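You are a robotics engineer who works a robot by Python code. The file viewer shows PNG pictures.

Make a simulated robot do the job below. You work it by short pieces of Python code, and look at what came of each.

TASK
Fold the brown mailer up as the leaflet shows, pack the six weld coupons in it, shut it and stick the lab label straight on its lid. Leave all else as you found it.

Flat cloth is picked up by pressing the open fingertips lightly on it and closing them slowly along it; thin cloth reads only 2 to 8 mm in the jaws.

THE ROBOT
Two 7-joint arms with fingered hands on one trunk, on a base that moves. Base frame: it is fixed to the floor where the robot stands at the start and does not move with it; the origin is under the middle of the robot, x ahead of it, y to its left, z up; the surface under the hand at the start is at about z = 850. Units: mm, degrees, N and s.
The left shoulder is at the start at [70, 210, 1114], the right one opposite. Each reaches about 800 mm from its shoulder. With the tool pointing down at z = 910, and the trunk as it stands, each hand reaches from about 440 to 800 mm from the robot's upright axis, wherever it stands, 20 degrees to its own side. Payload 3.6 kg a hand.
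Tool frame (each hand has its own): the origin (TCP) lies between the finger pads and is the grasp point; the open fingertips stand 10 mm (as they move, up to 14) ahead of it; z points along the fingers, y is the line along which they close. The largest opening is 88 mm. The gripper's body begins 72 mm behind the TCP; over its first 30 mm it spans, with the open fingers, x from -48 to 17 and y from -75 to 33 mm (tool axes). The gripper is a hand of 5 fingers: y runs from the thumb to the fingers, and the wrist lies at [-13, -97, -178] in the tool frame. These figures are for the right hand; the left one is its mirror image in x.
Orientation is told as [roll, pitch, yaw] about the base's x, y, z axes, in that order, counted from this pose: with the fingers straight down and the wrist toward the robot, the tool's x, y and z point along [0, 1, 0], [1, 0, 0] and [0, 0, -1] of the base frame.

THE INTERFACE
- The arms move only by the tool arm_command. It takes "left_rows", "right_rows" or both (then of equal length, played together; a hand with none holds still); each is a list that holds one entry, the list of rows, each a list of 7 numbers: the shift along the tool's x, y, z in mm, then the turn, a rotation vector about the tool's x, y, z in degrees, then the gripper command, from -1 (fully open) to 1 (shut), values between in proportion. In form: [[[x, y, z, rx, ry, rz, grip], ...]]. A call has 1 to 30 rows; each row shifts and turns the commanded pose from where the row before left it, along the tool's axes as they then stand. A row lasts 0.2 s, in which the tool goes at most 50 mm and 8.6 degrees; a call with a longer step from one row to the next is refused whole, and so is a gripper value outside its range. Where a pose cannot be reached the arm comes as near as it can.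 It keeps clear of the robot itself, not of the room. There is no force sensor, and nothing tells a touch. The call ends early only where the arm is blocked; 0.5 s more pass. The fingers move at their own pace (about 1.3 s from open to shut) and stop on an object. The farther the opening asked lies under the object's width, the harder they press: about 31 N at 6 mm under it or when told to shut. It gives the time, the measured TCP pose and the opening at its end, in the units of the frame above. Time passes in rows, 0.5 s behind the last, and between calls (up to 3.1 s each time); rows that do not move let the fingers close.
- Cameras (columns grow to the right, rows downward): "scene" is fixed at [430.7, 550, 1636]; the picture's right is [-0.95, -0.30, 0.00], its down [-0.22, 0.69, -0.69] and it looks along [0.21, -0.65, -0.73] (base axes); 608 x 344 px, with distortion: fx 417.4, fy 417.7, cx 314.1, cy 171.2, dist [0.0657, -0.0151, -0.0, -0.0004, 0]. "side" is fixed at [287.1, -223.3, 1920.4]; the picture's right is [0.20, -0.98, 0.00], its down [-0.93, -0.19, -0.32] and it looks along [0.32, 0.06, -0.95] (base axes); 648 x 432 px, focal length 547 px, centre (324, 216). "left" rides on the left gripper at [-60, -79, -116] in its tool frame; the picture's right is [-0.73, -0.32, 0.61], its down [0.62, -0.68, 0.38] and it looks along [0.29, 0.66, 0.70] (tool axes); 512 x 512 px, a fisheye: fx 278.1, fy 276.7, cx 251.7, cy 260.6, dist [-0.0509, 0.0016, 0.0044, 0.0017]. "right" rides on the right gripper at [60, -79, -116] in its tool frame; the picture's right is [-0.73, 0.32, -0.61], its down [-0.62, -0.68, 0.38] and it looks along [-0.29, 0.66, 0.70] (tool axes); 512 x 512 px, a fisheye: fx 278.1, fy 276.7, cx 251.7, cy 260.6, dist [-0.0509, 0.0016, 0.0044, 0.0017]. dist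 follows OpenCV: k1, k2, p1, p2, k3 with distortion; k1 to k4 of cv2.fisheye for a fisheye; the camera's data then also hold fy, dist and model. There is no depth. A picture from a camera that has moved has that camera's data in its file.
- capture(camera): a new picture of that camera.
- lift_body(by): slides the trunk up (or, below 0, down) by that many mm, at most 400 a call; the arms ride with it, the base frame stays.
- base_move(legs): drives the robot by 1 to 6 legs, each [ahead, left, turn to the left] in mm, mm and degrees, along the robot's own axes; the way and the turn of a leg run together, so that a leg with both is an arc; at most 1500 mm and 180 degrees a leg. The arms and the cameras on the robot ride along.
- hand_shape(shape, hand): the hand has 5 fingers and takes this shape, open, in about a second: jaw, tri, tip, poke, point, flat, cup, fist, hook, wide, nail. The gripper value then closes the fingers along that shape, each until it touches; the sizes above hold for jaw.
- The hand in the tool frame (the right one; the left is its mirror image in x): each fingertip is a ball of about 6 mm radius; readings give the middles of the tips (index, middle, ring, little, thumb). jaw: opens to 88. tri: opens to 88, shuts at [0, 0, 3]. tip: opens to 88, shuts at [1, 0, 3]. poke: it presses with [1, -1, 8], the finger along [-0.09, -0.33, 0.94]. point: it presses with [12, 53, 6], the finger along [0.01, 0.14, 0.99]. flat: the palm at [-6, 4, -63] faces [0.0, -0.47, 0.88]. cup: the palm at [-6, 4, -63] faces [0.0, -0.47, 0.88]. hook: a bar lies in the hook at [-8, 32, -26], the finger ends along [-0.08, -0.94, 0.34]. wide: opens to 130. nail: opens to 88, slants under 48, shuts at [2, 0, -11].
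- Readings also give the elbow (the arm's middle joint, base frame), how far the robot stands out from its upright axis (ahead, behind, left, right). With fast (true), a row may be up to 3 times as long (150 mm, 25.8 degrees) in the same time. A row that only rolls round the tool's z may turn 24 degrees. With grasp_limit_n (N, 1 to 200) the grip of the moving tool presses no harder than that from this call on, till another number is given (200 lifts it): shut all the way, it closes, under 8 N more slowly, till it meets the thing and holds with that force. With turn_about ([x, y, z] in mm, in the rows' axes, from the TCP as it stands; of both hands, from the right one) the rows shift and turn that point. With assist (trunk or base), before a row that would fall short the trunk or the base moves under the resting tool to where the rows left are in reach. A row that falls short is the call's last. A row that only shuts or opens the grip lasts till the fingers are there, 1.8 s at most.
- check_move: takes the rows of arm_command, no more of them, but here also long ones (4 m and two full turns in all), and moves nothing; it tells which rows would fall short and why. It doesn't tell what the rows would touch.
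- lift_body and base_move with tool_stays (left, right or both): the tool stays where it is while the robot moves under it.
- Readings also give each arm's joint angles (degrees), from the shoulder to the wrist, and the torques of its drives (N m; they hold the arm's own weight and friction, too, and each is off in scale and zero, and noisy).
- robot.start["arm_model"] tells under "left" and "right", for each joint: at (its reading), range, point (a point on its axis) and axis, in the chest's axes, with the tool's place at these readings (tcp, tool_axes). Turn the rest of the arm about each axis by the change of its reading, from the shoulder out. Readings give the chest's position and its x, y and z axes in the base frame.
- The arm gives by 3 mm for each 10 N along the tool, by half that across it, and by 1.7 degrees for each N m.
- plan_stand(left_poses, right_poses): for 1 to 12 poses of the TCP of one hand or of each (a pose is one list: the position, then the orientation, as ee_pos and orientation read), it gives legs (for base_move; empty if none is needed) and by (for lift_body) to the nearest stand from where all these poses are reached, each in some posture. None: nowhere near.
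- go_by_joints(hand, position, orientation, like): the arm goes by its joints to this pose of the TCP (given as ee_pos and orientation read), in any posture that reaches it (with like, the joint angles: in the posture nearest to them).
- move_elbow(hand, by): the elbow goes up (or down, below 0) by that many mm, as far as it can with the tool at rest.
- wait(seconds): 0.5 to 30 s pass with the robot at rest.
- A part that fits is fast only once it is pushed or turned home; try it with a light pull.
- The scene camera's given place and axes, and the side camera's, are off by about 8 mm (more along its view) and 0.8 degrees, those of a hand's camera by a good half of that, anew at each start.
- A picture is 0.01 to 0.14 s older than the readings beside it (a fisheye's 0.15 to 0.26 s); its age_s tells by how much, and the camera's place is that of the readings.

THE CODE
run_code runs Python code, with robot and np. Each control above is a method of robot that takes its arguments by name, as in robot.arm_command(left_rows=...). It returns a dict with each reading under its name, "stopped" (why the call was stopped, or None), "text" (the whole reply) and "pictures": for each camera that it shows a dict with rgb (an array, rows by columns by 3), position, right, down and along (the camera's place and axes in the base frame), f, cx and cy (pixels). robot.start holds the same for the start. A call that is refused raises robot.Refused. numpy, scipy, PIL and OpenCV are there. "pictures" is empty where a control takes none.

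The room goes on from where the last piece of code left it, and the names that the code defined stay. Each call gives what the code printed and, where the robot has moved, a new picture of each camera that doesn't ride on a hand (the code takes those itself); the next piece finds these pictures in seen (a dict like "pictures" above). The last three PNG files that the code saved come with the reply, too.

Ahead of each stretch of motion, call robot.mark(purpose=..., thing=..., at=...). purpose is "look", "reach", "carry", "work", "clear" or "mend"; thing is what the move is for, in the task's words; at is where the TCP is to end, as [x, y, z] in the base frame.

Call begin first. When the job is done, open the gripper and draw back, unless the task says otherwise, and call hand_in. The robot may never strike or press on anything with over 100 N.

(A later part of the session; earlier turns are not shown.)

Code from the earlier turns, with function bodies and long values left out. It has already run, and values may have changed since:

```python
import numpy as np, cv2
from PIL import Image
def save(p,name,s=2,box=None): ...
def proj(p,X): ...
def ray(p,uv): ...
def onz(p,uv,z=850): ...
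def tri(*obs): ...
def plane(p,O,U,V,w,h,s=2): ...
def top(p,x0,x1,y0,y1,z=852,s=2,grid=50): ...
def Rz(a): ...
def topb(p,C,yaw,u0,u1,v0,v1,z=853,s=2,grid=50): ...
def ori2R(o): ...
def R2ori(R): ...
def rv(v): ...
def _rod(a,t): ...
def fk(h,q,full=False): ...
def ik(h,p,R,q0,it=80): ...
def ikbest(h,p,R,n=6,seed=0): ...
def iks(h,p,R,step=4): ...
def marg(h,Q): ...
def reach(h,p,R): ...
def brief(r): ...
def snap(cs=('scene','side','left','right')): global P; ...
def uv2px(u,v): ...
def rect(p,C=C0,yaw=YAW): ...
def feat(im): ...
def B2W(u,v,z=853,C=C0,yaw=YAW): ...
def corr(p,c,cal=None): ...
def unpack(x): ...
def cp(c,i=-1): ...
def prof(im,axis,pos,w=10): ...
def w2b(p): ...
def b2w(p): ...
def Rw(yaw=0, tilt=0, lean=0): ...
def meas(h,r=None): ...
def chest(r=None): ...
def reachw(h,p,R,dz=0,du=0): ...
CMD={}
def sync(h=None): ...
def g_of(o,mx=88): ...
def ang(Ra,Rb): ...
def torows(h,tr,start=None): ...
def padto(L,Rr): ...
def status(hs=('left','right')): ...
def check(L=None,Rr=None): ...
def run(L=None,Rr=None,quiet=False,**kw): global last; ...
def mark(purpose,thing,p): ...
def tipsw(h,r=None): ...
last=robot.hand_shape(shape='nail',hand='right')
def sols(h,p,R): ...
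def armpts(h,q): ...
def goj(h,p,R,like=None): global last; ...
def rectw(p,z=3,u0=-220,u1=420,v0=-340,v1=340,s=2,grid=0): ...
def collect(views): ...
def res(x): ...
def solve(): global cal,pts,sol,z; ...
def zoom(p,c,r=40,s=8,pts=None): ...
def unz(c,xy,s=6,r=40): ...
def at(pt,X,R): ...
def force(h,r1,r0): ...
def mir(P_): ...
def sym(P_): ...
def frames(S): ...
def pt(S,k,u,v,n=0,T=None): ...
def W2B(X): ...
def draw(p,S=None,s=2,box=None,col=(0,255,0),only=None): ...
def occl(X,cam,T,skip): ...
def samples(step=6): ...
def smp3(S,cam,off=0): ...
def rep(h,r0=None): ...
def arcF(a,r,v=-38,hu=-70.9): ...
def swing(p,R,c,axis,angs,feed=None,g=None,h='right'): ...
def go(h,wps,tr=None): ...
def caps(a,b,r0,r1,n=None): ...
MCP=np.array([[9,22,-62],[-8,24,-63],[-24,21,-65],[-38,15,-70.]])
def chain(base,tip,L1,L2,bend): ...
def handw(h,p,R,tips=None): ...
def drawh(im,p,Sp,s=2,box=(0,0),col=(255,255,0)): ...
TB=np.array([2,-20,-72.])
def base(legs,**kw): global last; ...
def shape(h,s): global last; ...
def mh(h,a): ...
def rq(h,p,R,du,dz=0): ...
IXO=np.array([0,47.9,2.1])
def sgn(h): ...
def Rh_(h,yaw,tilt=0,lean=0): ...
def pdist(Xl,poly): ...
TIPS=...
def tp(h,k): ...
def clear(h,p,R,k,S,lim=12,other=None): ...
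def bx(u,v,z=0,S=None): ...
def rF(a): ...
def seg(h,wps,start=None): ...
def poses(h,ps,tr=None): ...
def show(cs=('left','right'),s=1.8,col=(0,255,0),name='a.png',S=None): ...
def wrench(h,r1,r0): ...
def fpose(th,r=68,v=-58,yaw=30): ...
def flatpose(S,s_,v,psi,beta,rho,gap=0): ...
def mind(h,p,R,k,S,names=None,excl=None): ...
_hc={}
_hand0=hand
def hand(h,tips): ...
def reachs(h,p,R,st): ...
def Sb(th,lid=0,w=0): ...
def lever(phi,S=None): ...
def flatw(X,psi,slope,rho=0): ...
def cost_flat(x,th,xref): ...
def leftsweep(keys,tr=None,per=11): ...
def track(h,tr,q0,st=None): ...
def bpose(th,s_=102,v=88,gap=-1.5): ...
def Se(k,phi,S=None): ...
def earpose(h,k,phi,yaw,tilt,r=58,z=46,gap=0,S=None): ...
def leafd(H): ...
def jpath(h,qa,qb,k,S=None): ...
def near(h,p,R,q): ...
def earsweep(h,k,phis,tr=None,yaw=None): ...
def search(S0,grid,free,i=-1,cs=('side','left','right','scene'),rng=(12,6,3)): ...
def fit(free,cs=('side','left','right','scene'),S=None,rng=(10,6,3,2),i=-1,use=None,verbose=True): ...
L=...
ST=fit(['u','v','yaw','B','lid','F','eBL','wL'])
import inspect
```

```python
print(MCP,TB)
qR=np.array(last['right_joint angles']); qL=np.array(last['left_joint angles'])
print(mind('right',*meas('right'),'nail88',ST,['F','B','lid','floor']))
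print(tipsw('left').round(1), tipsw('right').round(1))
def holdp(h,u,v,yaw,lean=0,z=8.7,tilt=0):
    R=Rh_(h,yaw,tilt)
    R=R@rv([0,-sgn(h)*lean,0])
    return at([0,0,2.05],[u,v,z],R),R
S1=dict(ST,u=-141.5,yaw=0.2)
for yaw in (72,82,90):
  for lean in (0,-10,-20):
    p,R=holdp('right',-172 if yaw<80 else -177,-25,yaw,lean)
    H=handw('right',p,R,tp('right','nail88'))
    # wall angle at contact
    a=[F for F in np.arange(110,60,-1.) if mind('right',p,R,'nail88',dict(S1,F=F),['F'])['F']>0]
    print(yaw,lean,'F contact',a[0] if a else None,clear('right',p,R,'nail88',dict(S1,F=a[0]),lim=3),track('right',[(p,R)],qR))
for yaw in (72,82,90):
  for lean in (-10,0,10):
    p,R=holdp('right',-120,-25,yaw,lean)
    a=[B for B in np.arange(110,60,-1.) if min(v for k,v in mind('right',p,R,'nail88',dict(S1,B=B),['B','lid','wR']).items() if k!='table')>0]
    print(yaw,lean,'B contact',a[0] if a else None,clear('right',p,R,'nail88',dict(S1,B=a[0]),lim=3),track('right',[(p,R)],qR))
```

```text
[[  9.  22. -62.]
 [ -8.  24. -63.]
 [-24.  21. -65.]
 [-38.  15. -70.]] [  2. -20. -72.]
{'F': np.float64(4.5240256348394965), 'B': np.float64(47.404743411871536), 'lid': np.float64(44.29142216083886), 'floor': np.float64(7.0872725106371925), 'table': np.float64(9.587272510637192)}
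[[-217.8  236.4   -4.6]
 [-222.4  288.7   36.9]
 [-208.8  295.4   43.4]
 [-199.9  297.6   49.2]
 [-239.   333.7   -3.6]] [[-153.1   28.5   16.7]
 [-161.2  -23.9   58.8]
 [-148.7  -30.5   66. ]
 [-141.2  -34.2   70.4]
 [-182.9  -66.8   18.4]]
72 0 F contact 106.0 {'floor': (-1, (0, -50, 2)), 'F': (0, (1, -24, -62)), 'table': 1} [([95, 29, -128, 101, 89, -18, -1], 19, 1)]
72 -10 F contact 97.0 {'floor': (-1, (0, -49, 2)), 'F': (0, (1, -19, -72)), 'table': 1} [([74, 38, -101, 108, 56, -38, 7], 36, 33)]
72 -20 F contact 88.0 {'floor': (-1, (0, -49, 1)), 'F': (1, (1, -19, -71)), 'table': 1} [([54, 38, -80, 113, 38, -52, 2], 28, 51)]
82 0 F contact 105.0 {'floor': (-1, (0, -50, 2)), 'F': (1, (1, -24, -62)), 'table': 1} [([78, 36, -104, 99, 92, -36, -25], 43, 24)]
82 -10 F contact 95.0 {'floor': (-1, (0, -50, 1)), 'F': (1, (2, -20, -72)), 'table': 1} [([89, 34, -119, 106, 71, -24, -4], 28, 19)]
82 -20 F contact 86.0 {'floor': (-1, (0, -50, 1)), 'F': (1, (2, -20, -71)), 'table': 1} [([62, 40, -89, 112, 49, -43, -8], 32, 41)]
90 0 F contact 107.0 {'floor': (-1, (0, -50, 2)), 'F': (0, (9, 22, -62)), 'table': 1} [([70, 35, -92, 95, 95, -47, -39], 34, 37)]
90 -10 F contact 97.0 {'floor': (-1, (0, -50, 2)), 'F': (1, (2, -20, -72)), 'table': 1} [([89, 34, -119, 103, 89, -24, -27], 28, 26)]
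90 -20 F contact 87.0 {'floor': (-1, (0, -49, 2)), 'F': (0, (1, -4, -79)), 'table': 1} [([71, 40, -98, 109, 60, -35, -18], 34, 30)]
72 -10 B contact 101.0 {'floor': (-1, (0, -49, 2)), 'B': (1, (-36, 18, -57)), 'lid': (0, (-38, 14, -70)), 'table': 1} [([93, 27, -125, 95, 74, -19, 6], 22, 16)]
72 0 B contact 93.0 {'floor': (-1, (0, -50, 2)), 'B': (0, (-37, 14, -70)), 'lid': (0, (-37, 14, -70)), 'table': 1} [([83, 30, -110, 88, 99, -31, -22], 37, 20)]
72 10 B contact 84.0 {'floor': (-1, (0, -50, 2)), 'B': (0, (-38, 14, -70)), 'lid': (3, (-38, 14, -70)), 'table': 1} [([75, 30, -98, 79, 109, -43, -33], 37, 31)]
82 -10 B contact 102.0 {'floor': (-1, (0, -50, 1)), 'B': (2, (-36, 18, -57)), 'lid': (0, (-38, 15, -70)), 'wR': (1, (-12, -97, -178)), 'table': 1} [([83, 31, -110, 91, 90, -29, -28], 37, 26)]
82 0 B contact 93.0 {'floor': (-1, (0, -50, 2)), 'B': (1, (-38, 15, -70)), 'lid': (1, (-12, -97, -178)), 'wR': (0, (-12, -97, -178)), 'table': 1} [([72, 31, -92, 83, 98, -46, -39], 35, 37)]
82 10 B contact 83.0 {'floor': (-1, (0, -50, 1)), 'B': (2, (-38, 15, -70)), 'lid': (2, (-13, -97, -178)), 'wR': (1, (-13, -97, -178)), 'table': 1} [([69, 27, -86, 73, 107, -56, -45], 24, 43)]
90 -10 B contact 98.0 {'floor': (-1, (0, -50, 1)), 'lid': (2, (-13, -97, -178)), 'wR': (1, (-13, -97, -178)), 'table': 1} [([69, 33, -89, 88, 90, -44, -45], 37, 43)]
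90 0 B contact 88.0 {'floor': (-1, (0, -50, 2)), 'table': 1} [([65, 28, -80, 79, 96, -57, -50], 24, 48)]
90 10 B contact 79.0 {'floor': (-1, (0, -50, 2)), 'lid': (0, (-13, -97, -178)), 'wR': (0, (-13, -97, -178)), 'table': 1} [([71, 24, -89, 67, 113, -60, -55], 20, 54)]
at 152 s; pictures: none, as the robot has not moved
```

```python
S1=dict(ST,u=-140.3,yaw=0.5)
def Fcontact(h,p,R,S,k='F',names=None):
    for a in np.arange(112,60,-.5):
        if min(v for kk,v in mind(h,p,R,'nail88',dict(S,**{k:a}),names or [k]).items() if kk!='table')>0: return a
for u in (-173,-175,-177):
  print(u,[(l,Fcontact('right',*holdp('right',u,-25,82,l),S1)) for l in (-6,-8,-10,-16,-18,-20)])
S2=dict(S1,F=90)
pH,RH=holdp('right',-175,-25,82,-17); HR=handw('right',pH,RH,tp('right','nail88'))
def earp(h,k,phi,yaw,tilt,lean=0,r=58,z=30,gap=0,S=None):
    S=dict(S or ST); S[k]=phi; sg=1 if k[2]=='L' else -1; su=1 if k[1]=='B' else -1
    X=pt(S,k,su*(76.8+z),sg*(115.1+r),-1.25-6.3-gap); R=Rh_(h,yaw,tilt,lean); return at(IXO,X,R),R
for k,S_,yaws in (('eFL',S2,(45,60,75,90)),('eBL',dict(S2,B=90,eFL=92),(75,85,95,105))):
 for yaw in yaws:
  for tilt,z in ((6,30),(12,40)):
    worst={}
    for phi in range(0,136,15):
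        p,R=earp('left',k,phi,yaw,tilt,z=z,S=S_)
        for nm,v in mind('left',p,R,'nail88',dict(S_,**{k:phi}),excl=(p+R@IXO,9)).items():
            if v<worst.get(nm,(8,))[0]: worst[nm]=(round(float(v),1),phi)
    tr=[earp('left',k,phi,yaw,tilt,z=z,S=S_) for phi in (0,45,90,135)]
    print(k,yaw,tilt,z,worst,[(t[1],t[2]) if t else None for t in track('left',tr,qL)])
```

```text
-173 [(-6, np.float64(101.5)), (-8, np.float64(99.5)), (-10, np.float64(97.5)), (-16, np.float64(91.5)), (-18, np.float64(90.0)), (-20, np.float64(88.0))]
-175 [(-6, np.float64(100.0)), (-8, np.float64(98.0)), (-10, np.float64(96.0)), (-16, np.float64(90.0)), (-18, np.float64(88.5)), (-20, np.float64(86.5))]
-177 [(-6, np.float64(98.5)), (-8, np.float64(96.5)), (-10, np.float64(94.5)), (-16, np.float64(89.0)), (-18, np.float64(87.0)), (-20, np.float64(85.0))]
eFL 45 6 30 {'eFL': (-8.2, 135), 'F': (7.6, 135)} [(9, 49), (7, 10), (4, 6), (2, 7)]
eFL 45 12 40 {'eFL': (-6.1, 135)} [(11, 48), (12, 11), (10, 7), (7, 9)]
eFL 60 6 30 {'eFL': (-7.2, 135)} [(19, 34), (19, 12), (16, 7), (11, 8)]
eFL 60 12 40 {'eFL': (-5.2, 135)} [(20, 31), (25, 10), (20, 7), (15, 9)]
eFL 75 6 30 {'eFL': (-5.9, 120)} [(28, 15), (32, 8), (33, 6), (25, 10)]
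eFL 75 12 40 {'eFL': (-4.8, 135)} [(30, 9), (29, 8), (29, 7), (29, 9)]
eFL 90 6 30 {'eFL': (-6.6, 0)} [(18, 9), (18, 10), (20, 6), (25, 7)]
eFL 90 12 40 {'eFL': (-4.6, 135)} [(18, 8), (15, 9), (17, 6), (23, 6)]
eBL 75 6 30 {'eBL': (-7.2, 0), 'wL': (7.9, 135)} [(22, 33), (32, 14), (39, 9), (37, 6)]
eBL 75 12 40 {'eBL': (-5.8, 0)} [(25, 34), (35, 14), (42, 8), (46, 6)]
eBL 85 6 30 {'eBL': (-7.2, 0), 'wL': (0.4, 135), 'B': (4.5, 135), 'lid': (6.5, 135)} [(18, 45), (29, 17), (37, 9), (39, 6)]
eBL 85 12 40 {'eBL': (-5.3, 0), 'wL': (0.4, 135), 'B': (6.1, 135)} [(18, 47), (30, 17), (31, 9), (34, 5)]
eBL 95 6 30 {'eBL': (-8.0, 135), 'wL': (-9.6, 135), 'B': (-0.9, 135), 'lid': (-1.4, 135)} [(10, 59), (22, 21), (22, 10), (25, 5)]
eBL 95 12 40 {'eBL': (-6.5, 135), 'wL': (-9.5, 135), 'B': (0.3, 135), 'lid': (0.4, 135)} [(7, 65), (20, 23), (22, 11), (25, 5)]
eBL 105 6 30 {'eBL': (-8.0, 135), 'wL': (-15.7, 135), 'B': (-4.5, 135), 'lid': (-8.8, 135)} [None, (7, 50), (17, 12), (20, 7)]
eBL 105 12 40 {'eBL': (-7.0, 135), 'wL': (-15.3, 135), 'B': (-4.7, 135), 'lid': (-7.3, 135)} [None, (4, 54), (15, 13), (17, 6)]
at 152 s; pictures: none, as the robot has not moved
```

```python
H=hand('right',tp('right','nail88'))
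m=chain(MCP[0],np.array(TIPS['nail88'][0]),37,38,np.array([0,1,.6])); m2=chain(m,np.array(TIPS['nail88'][0]),38*.58,38*.47,np.array([0,1,.9])); print(m.round(1),m2.round(1))
for k in (1,2,3):
    L1,L2=((37,38),(39,39),(38,37),(32,33))[k]; t=np.array(TIPS['nail88'][k]); m=chain(MCP[k],t,L1,L2,np.array([0,1,.6])); print(m.round(1),chain(m,t,L2*.58,L2*.47,np.array([0,1,.9])).round(1),t)
pL,RL=meas('left'); pR,RR=meas('right')
pts=[w2b(x) for x in handw('right',pR,RR)[:,:3]]
def drawhand(p,h,s=5,r=50,c=None,pose=None,tips=None):
    H=handw(h,*(pose or meas(h)),tips); q=proj(p,W2B(H[:,:3])); c=c or proj(p,W2B(H[-1:,:3]))[0]
    x0,y0=int(c[0]-r),int(c[1]-r); im=np.array(Image.fromarray(p['rgb']).crop((x0,y0,x0+2*r,y0+2*r)).resize((2*r*s,2*r*s),Image.LANCZOS)); im0=im.copy()
    d=np.linalg.norm(W2B(H[:,:3])-p['position'],axis=1)
    for a,rr,dd in zip(q,H[:,3],d): cv2.circle(im,(int((a[0]-x0+.5)*s),int((a[1]-y0+.5)*s)),int(rr*p['f']/dd*s),(0,255,0),1)
    return np.hstack([im0,im])
c1=proj(cp('right'),W2B(pL[None]+[0,0,30]))[0]; c2=proj(cp('left'),W2B(pR[None]+[0,0,40]))[0]
Image.fromarray(np.vstack([drawhand(cp('right'),'left',7,50,tuple(c1)),drawhand(cp('left'),'right',7,50,tuple(c2))])).save('a.png')
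```

```text
[  6.9  47.5 -35.3] [  4.   53.7 -14.3]
[ -7.8  34.7 -25.5] [ -7.7  12.1 -26.9] [ -7.7  -2.1 -38.5]
[-21.4  26.  -27.4] [-21.3   5.1 -32.5] [-21.3  -6.2 -45.7]
[-33.3  24.1 -39.7] [-31.5   5.1 -38.9] [-31.2  -7.9 -47.4]
at 152 s; pictures: a.png
```

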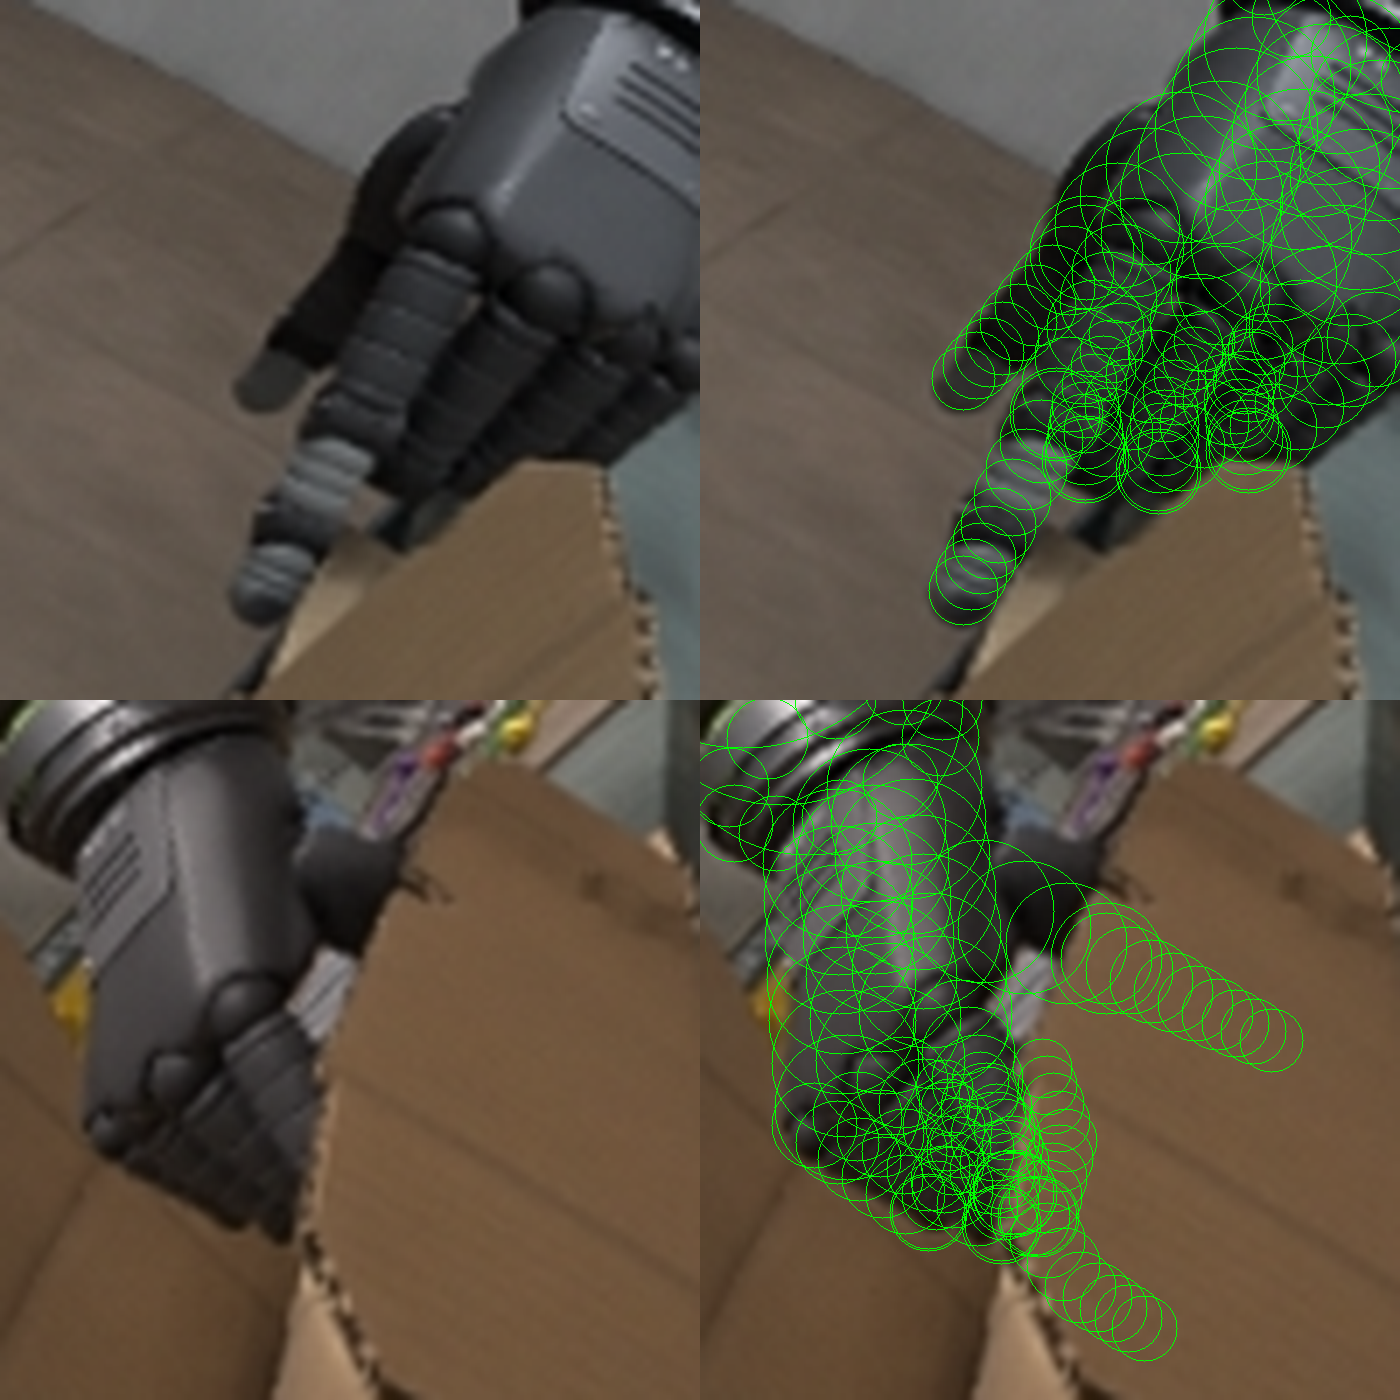

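```python
src=inspect.getsource(_hand0).replace('def hand(','def _hand0(').replace("        S+=caps(MCP[k],m,9,8)","        if m2[1]>max(t[k][1],44)+1 and t[k][2]>-3 and t[k][1]<55: m2[1]=t[k][1]+0.8; m[1]=min(m[1],t[k][1]-3)\n        S+=caps(MCP[k],m,9,8)")
exec(src); _hc.clear()
import itertools
def earsearch(h,k,S_,z,phis,yaws,tilts,leans,other=None,r=58):
    for phi in phis:
        res=[]
        for yaw,tilt,lean in itertools.product(yaws,tilts,leans):
            p,R=earp(h,k,phi,yaw,tilt,lean,z=z,r=r,S=S_)
            d=mind(h,p,R,'nail88',dict(S_,**{k:phi}),excl=(p+R@IXO,20))
            e=d.pop(k); o=min(d.values())
            if e>-0.5 and o>5:
                Q=sols(h,p,R); m=marg(h,Q).max() if len(Q) else -9
                res.append((round(min(e,2.5)*3+min(o,10)+min(m,25)*.4,1),yaw,tilt,lean,round(float(e),1),round(float(o),1),int(m)))
        res.sort(reverse=True); print(k,phi,len(res),[tuple(float(a) for a in x[1:]) for x in res[:5]])
earsearch('left','eFL',S2,34,(0,45,90,132),(45,60,75,90),(0,6,12),(-15,0,15))
earsearch('left','eBL',dict(S2,B=90,eFL=92),34,(0,45,90,132),(60,75,90),(0,6,12),(-10,0,10,20))
```

```text
eFL 0 17 [(75.0, 12.0, -15.0, 3.4, 31.8, 21.0), (60.0, 12.0, 0.0, 2.3, 43.6, 20.0), (45.0, 12.0, 15.0, 2.1, 43.5, 21.0), (75.0, 6.0, -15.0, 2.3, 36.5, 19.0), (60.0, 12.0, -15.0, 7.4, 43.6, 12.0)]
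eFL 45 33 [(90.0, 6.0, 0.0, 4.3, 15.3, 35.0), (90.0, 6.0, -15.0, 8.4, 15.3, 36.0), (90.0, 0.0, -15.0, 6.9, 25.5, 34.0), (75.0, 6.0, 0.0, 4.0, 15.3, 37.0), (75.0, 6.0, -15.0, 6.6, 15.3, 26.0)]
eFL 90 23 [(75.0, 6.0, 15.0, 2.2, 15.3, 35.0), (60.0, 6.0, 15.0, 2.2, 15.3, 41.0), (45.0, 6.0, 15.0, 2.0, 17.2, 31.0), (90.0, 6.0, 0.0, 2.0, 15.3, 36.0), (90.0, 6.0, 15.0, 2.0, 15.3, 24.0)]
eFL 132 11 [(75.0, 6.0, 15.0, 1.8, 15.3, 38.0), (60.0, 6.0, 15.0, 1.3, 15.3, 38.0), (90.0, 12.0, 15.0, 3.8, 5.2, 27.0), (75.0, 12.0, 15.0, 3.0, 5.2, 41.0), (45.0, 12.0, 15.0, 0.9, 14.8, 28.0)]
eBL 0 9 [(60.0, 0.0, 20.0, 2.0, 25.5, 27.0), (60.0, 6.0, 20.0, 0.9, 15.3, 28.0), (75.0, 0.0, 20.0, 2.4, 25.5, 9.0), (75.0, 6.0, 20.0, 1.8, 15.3, 7.0), (90.0, 6.0, 20.0, 2.5, 17.8, -9.0)]
eBL 45 15 [(60.0, 6.0, 20.0, 3.1, 15.3, 35.0), (60.0, 0.0, 20.0, 2.4, 25.5, 33.0), (75.0, 6.0, 20.0, 3.3, 15.3, 20.0), (75.0, 0.0, 20.0, 2.2, 25.5, 20.0), (60.0, 12.0, 20.0, 3.7, 5.2, 36.0)]
eBL 90 25 [(75.0, 6.0, 20.0, 2.7, 15.3, 27.0), (60.0, 6.0, 20.0, 3.1, 15.3, 39.0), (90.0, 6.0, 0.0, 2.0, 11.2, 33.0), (90.0, 6.0, -10.0, 1.9, 11.2, 41.0), (75.0, 6.0, 10.0, 1.7, 15.3, 36.0)]
eBL 132 20 [(90.0, 6.0, -10.0, 2.9, 11.7, 43.0), (75.0, 6.0, -10.0, 5.5, 15.3, 44.0), (75.0, 0.0, -10.0, 3.6, 19.7, 43.0), (60.0, 6.0, 0.0, 2.9, 14.4, 41.0), (75.0, 6.0, 0.0, 3.9, 9.6, 45.0)]
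at 152 s; pictures: none, as the robot has not moved
```

```python
def earpath(h,k,phis,prof,S,z=34,r=58,gap=0):
    pr=np.array(prof,float); out=[]
    for a in phis:
        o=[np.interp(a,pr[:,0],pr[:,j]) for j in (1,2,3)]; out.append(earp(h,k,a,*o,z=z,r=r,gap=gap,S=S))
    return out
PF=[(0,70,9,-10),(45,78,8,-4),(90,80,8,4),(135,80,9,12)]
PB=[(0,62,5,18),(45,62,6,16),(90,68,6,8),(135,72,6,-4)]
a=holdp('right',-175,-25,82,-7.5,z=11.5); b=holdp('right',-175,-25,82,-8,z=2.5); c=holdp('right',-175,-25,82,-17,z=2.5)
Rr=go('right',[dict(p=a[0],R=a[1],n=4),dict(p=b[0],R=b[1],n=2),dict(p=c[0],R=c[1],n=3)])
e0=earpath('left','eFL',[0],PF,S2,gap=6)[0]
pl,Rl=CMD['left']
L=go('left',[dict(n=6),dict(p=pl+[-10,-6,14],n=1),dict(p=e0[0],R=e0[1],n=3)])
for x in L[6:]: print(clear('left',x[0],x[1],'nail88',S2,lim=6))
check(L,Rr)
mark('work','brown mailer: hold the front wall upright for its ear',c[0])
r0=last
run(L,Rr); rep('right',r0)
snap(); ST=fit(['u','v','yaw','F','B','lid','wL','eFL'],S=dict(S2)); show()
```

```text
{}
{}
{}
{'eFL': (6, (0, 47, 2))}
every row is in reach
left fingertips at the last pose, as now bent (base frame): [[380.0, -219.0, 886.0], [371.0, -163.0, 920.0], [382.0, -157.0, 928.0], [391.0, -153.0, 936.0], [365.0, -123.0, 872.0]]
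right fingertips at the last pose, as now bent (base frame): [[414.0, -367.0, 852.0], [392.0, -414.0, 894.0], [401.0, -421.0, 905.0], [408.0, -424.0, 913.0], [381.0, -461.0, 853.0]]
left p [-248.5  207.4   29.9] err [0.3 0.4 0.1] rot err [ 0.1 -0.1 -0.1] open 81.3 q [24, 76, -50, 126, -99, 32, 144]
right p [-175.9  -24.     8.3] err [-0.3  0.9  3.8] rot err [-0.3 -0.2  0.1] open 73.5 q [86, 35, -116, 110, 50, -28, 10]
right tips [[-168.5, 25.0, 6.9], [-182.3, -74.1, 8.2]] F [ -0.3   2.7 -12.9]
{'u': -132.9, 'v': -9.4, 'yaw': 2.0, 'F': 82.6, 'B': 100.5, 'lid': -1.7, 'wL': 3.0, 'eFL': -0.1} n [227, 216, 123, 185] med 0.48
at 157 s; pictures: scene, side, a.png
```

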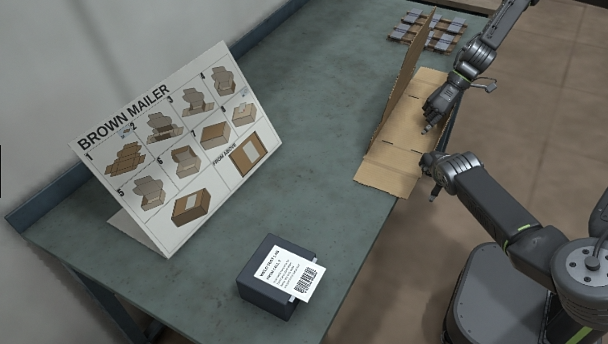

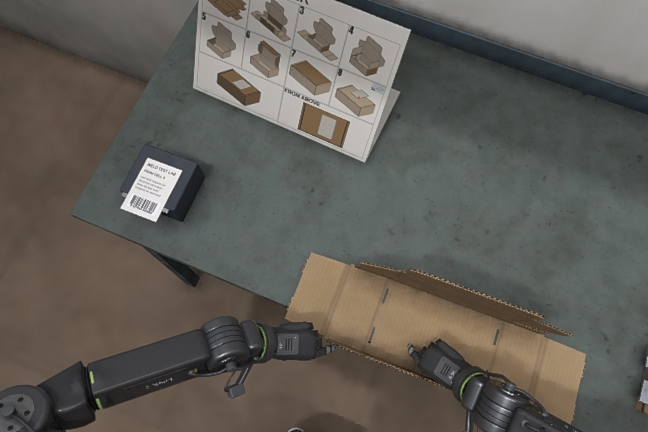

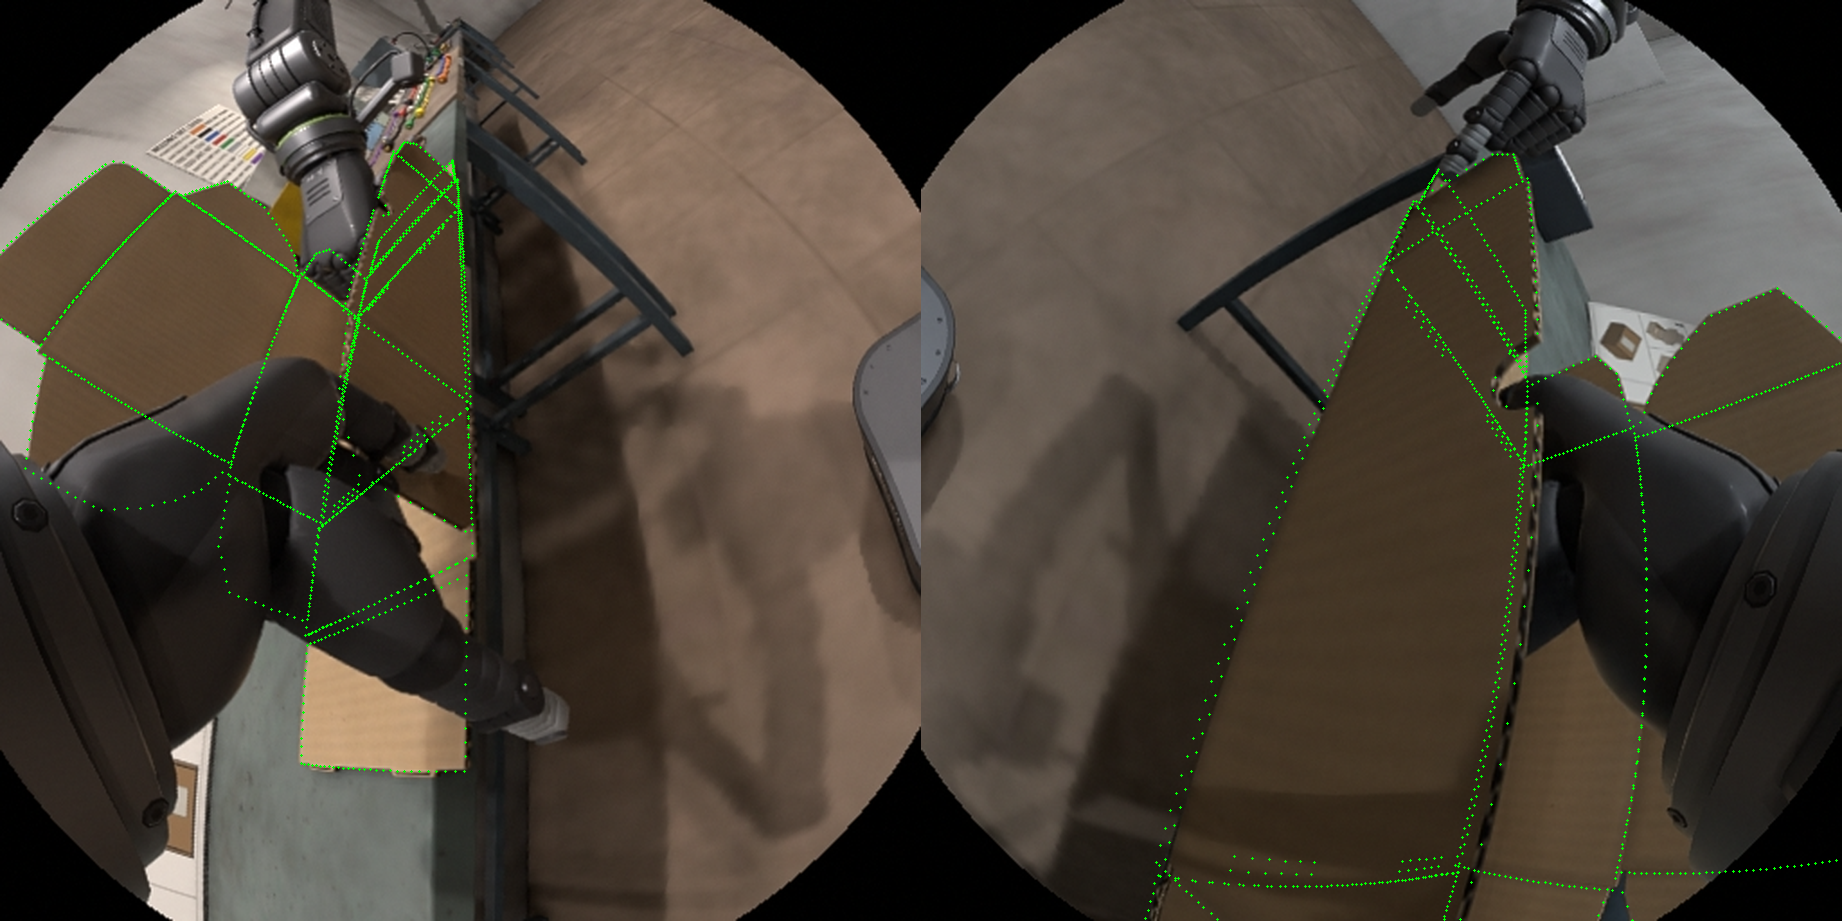

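```python
S_=dict(ST,F=84)
ps=earpath('left','eFL',[4,18,34,50,66,82,98,112,124,132,132,132],PF,S_)
L=poses('left',ps)
Rb=Rh_('left',72,7,14); pb=at(IXO,bx(-2,150,38),Rb)
L=go('left',[dict(p=pb,R=Rb,n=3)],L)
HR=handw('right',*meas('right'))
for x,a in zip(L,[4,18,34,50,66,82,98,112,124,132,132,132,110,95,90]): print(a,clear('left',x[0],x[1],'nail88',dict(S_,eFL=a),lim=6,other=HR))
print(track('left',L,last['left_joint angles'])[::3])
mark('work','brown mailer: fold the front left ear in',ps[-1][0])
run(L); rep('right',r0)
snap(); ST=search(ST,dict(eFL=np.arange(50,130,5.)),['u','v','yaw','F','eFL']); print({k:round(float(v),1) for k,v in ST.items()}); show()
```

```text
4 {'eFL': (0, (7, 34, -25))}
18 {'eFL': (0, (0, 47, 2))}
34 {'eFL': (0, (0, 47, 2))}
50 {'eFL': (0, (0, 47, 2))}
66 {'eFL': (0, (0, 47, 2))}
82 {'eFL': (0, (0, 47, 2))}
98 {'eFL': (0, (0, 47, 2))}
112 {'eFL': (0, (0, 47, 2))}
124 {'eFL': (0, (0, 47, 2))}
132 {'eFL': (0, (0, 47, 2))}
132 {'eFL': (0, (0, 47, 2))}
132 {'eFL': (0, (0, 47, 2))}
110 {'eFL': (2, (0, 47, 2))}
95 {}
90 {}
[([25, 74, -50, 123, -96, 35, 141], 20, 2), ([41, 62, -56, 106, -81, 52, 127], 29, 5), ([52, 52, -65, 95, -75, 58, 128], 22, 3), ([52, 47, -65, 93, -74, 61, 132], 20, 0), ([53, 49, -65, 91, -72, 61, 131], 19, 2)]
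left p [-153.1  186.9   33.9] err [ 1.4  0.9 -0.3] rot err [-0.  -0.2 -0. ] open 81.6 q [45, 49, -52, 87, -76, 68, 131]
right p [-175.8  -23.1    9.3] err [-0.2  1.8  4.8] rot err [ 0.1 -0.1  0.2] open 72.8 q [86, 35, -116, 110, 50, -28, 10]
right tips [[-168.4, 24.2, 7.4], [-182.3, -71.7, 9.1]] F [ -1.5  -1.6 -12.9]
Traceback (most recent call last):
  File "code79", line 11, in <module>
    snap(); ST=search(ST,dict(eFL=np.arange(50,130,5.)),['u','v','yaw','F','eFL']); print({k:round(float(v),1) for k,v in ST.items()}); show()
               ~~~~~~^^^^^^^^^^^^^^^^^^^^^^^^^^^^^^^^^^^^^^^^^^^^^^^^^^^^^^^^^^^^^
  File "code67", line 5, in search
    S=dict(S0); S.update(g); b=io.StringIO()
                ~~~~~~~~^^^
ValueError: dictionary update sequence element #0 has length 1; 2 is required
at 161 s; pictures: scene, side
```

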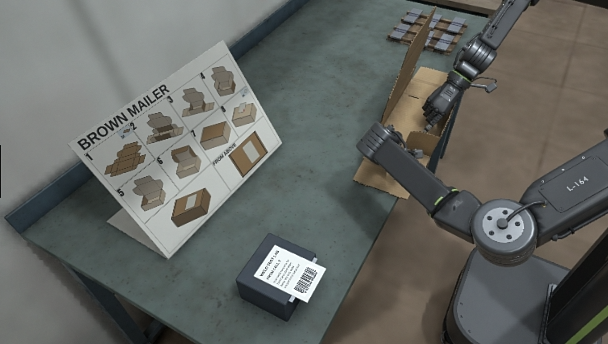

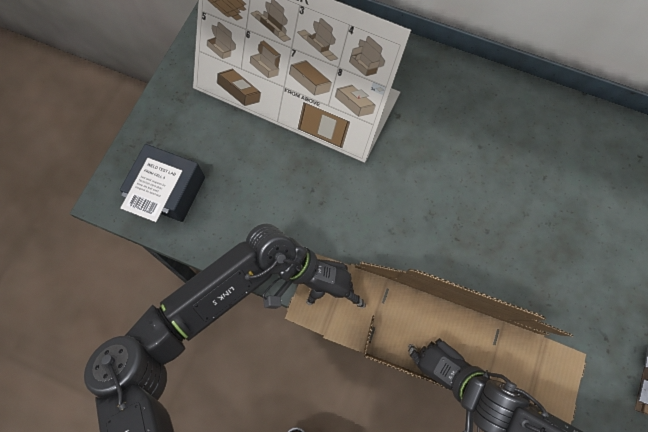

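```python
ST=search(ST,[dict(eFL=a) for a in (75,85,95,105)],['u','v','yaw','F','eFL']); print({k:round(float(v),1) for k,v in ST.items()}); show()
```

```text
{'u': -133.1, 'v': -9.7, 'yaw': 2.2, 'F': 81.0, 'eFL': 86.6} n [213, 250, 119, 159] med 0.53
{'F': 81.0, 'B': 100.5, 'lid': -1.7, 'tuck': 0.0, 'eFL': 86.6, 'eBL': -0.0, 'sL': 0.0, 'rL': 0.0, 'iL': 0.0, 'wL': 3.0, 'eFR': 0.0, 'eBR': 0.0, 'sR': 0.0, 'rR': 0.0, 'iR': 0.0, 'wR': -0.9, 'u': -133.1, 'v': -9.7, 'yaw': 2.2, 'z': 0.0, 'pitch': 0.0, 'roll': 0.0}
at 161 s; pictures: a.png
```

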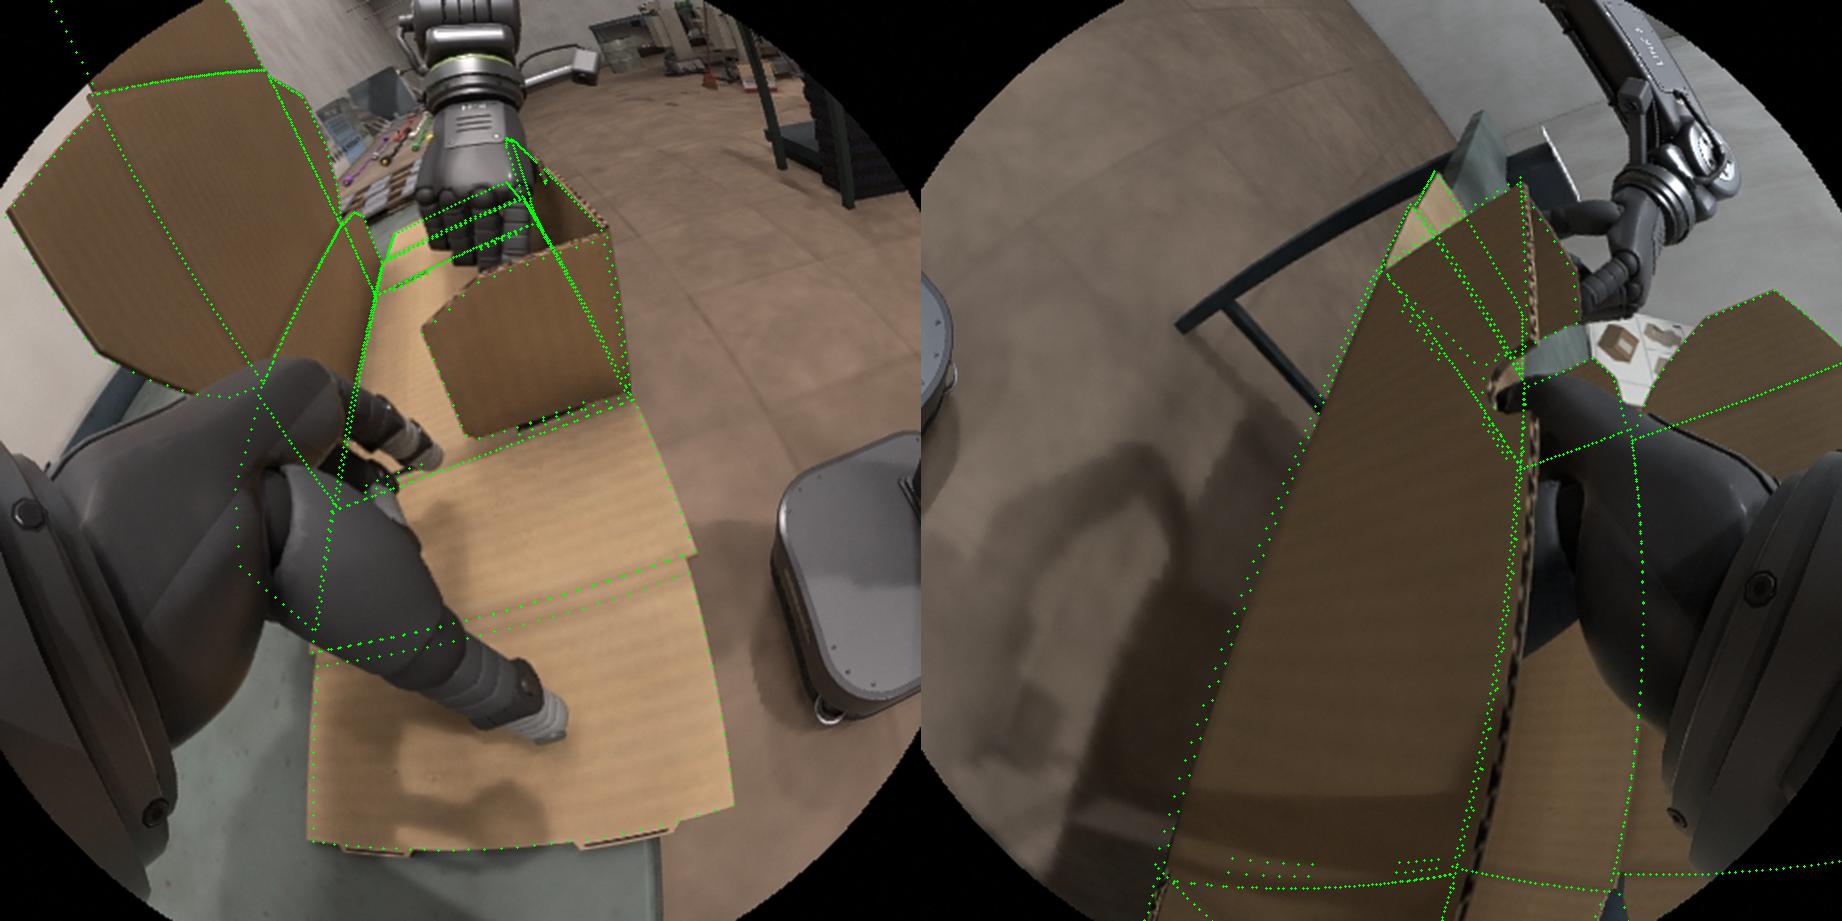

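```python
for u in (-110,-107,-104):
  print(u,[(l,float(Fcontact('right',*holdp('right',u,-25,74,l),ST,'B',['B','lid','wR']))) for l in (-12,-10,-4,-2,0)])
a0=holdp('right',-166,-25,80,-15,z=17); a=holdp('right',-109,-25,74,-11,z=15); b=holdp('right',-107,-25,74,-11,z=2.5); c=holdp('right',-107,-25,74,0,z=2.5)
Rr=go('right',[dict(p=holdp('right',-174,-25,82,-14,z=13)[0],R=holdp('right',-174,-25,82,-14,z=13)[1],n=1),dict(p=a[0],R=a[1],n=3),dict(p=b[0],R=b[1],n=2),dict(p=c[0],R=c[1],n=3)])
S3=dict(ST,B=88.5,F=88)
e0=earpath('left','eBL',[0],PB,S3,gap=7)[0]
R1=Rh_('left',66,6,16)
L=go('left',[dict(p=at(IXO,bx(35,196,38),R1),R=R1,n=2),dict(p=at(IXO,bx(72,210,36),e0[1]),R=e0[1],n=2),dict(p=at(IXO,bx(96,198,35),e0[1]),R=e0[1],n=1),dict(p=e0[0],R=e0[1],n=2)])
for x in L: print(clear('left',x[0],x[1],'nail88',S3,lim=8),clear('left',x[0],x[1],'nail88',ST,lim=8))
for x in Rr: print(clear('right',x[0],x[1],'nail88',dict(ST,F=90),lim=4))
print(track('left',L,last['left_joint angles'])); print(track('right',Rr,last['right_joint angles'])[-1])
check(L,Rr)
```

```text
-110 [(-12, 102.0), (-10, 100.5), (-4, 95.5), (-2, 94.0), (0, 92.0)]
-107 [(-12, 100.0), (-10, 98.5), (-4, 93.5), (-2, 91.5), (0, 90.0)]
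-104 [(-12, 98.0), (-10, 96.5), (-4, 91.5), (-2, 89.5), (0, 88.0)]
{} {}
{} {}
{} {}
{} {}
{} {}
{} {}
{'eBL': (7, (-5, 46, -24))} {}
{'floor': (3, (0, -49, 1)), 'F': (-3, (2, -19, -71))}
{'floor': (4, (0, -49, 2))}
{}
{'B': (0, (-35, 20, -51)), 'lid': (-1, (-38, 14, -70))}
{'floor': (-1, (0, -50, 2)), 'B': (0, (-36, 18, -57)), 'lid': (-1, (-38, 15, -70)), 'table': 1}
{'floor': (-7, (0, -50, 2)), 'B': (0, (-37, 16, -63)), 'lid': (-1, (-38, 15, -70)), 'table': -5}
{'floor': (-7, (0, -50, 2)), 'B': (-5, (-38, 15, -70)), 'lid': (-5, (-38, 15, -70)), 'table': -5}
{'floor': (-7, (0, -50, 2)), 'B': (-9, (-38, 15, -70)), 'lid': (-8, (-38, 15, -70)), 'wR': (2, (-13, -97, -178)), 'table': -5}
{'floor': (-7, (0, -50, 2)), 'B': (-11, (-30, 14, -67)), 'lid': (-9, (-29, 4, -73)), 'wR': (-9, (-13, -97, -178)), 'table': -5}
[([49, 50, -56, 82, -72, 68, 130], 13, 5), ([54, 51, -62, 76, -67, 67, 127], 13, 6), ([59, 49, -68, 70, -63, 67, 125], 14, 6), ([64, 47, -74, 63, -58, 67, 123], 14, 6), ([70, 42, -83, 54, -52, 66, 119], 14, 9), ([71, 42, -86, 56, -50, 64, 121], 17, 3), ([71, 41, -86, 58, -51, 62, 122], 18, 2)]
([77, 30, -101, 83, 99, -37, -29], 43, 6)
every row is in reach
left fingertips at the last pose, as now bent (base frame): [[562.0, -252.0, 886.0], [564.0, -194.0, 920.0], [578.0, -186.0, 921.0], [589.0, -182.0, 923.0], [534.0, -157.0, 879.0]]
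right fingertips at the last pose, as now bent (base frame): [[487.0, -384.0, 852.0], [469.0, -432.0, 894.0], [481.0, -442.0, 901.0], [488.0, -447.0, 906.0], [442.0, -470.0, 853.0]]
at 163 s; pictures: scene, side
```

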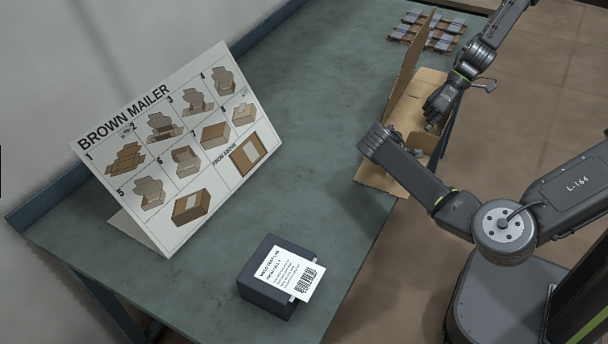

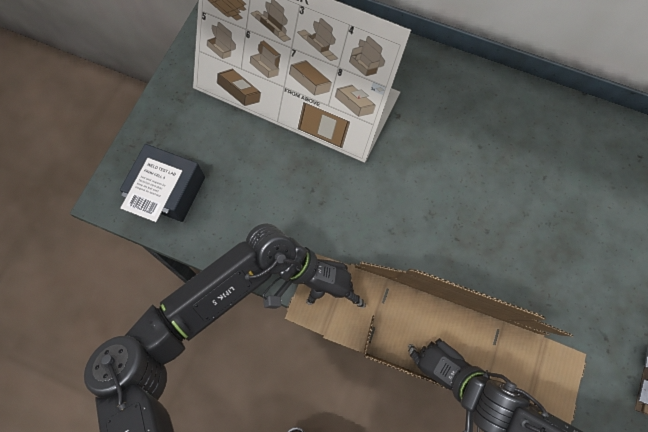

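```python
a0=holdp('right',-172,-25,81,-14,z=13); a=holdp('right',-108,-25,74,-12,z=15); b=holdp('right',-105.5,-25,74,-12,z=2.5); c=holdp('right',-105.5,-25,74,2,z=2.5)
Rr=go('right',[dict(p=a0[0],R=a0[1],n=1),dict(p=a[0],R=a[1],n=3),dict(p=b[0],R=b[1],n=2),dict(p=c[0],R=c[1],n=3)])
S3=dict(ST,B=86,F=88)
e0=earpath('left','eBL',[0],PB,S3,gap=7)[0]
L=go('left',[dict(p=at(IXO,bx(35,196,38),R1),R=R1,n=2),dict(p=at(IXO,bx(74,210,36),e0[1]),R=e0[1],n=2),dict(p=at(IXO,bx(97,198,35),e0[1]),R=e0[1],n=2),dict(p=e0[0],R=e0[1],n=3)])
mark('work','brown mailer: hold the back wall upright for its ear',c[0])
run(L,Rr); rep('right',r0)
snap(); ST=fit(['u','v','yaw','F','B','lid','wL','eFL','eBL'],S=dict(S3),rng=(14,8,4,2)); show()
```

```text
left p [-66.6 209.6  32.4] err [1.5 0.1 0.4] rot err [ 0.1 -0.3 -0.1] open 81.6 q [60, 39, -63, 58, -68, 70, 127]
right p [-106.   -25.4    7.8] err [-0.6 -0.3  3.3] rot err [ 0.2 -0.2 -0.1] open 87.7 q [84, 27, -111, 82, 111, -32, -34]
right tips [[-92.9, 22.1, 5.8], [-120.3, -74.2, 6.7]] F [-0.3  1.5 -9.1]
{'u': -133.5, 'v': -9.6, 'yaw': 1.9, 'F': 86.0, 'B': 87.0, 'lid': -1.0, 'wL': 6.6, 'eFL': 85.3, 'eBL': 1.3} n [259, 229, 177, 214] med 0.41
at 166 s; pictures: scene, side, a.png
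```

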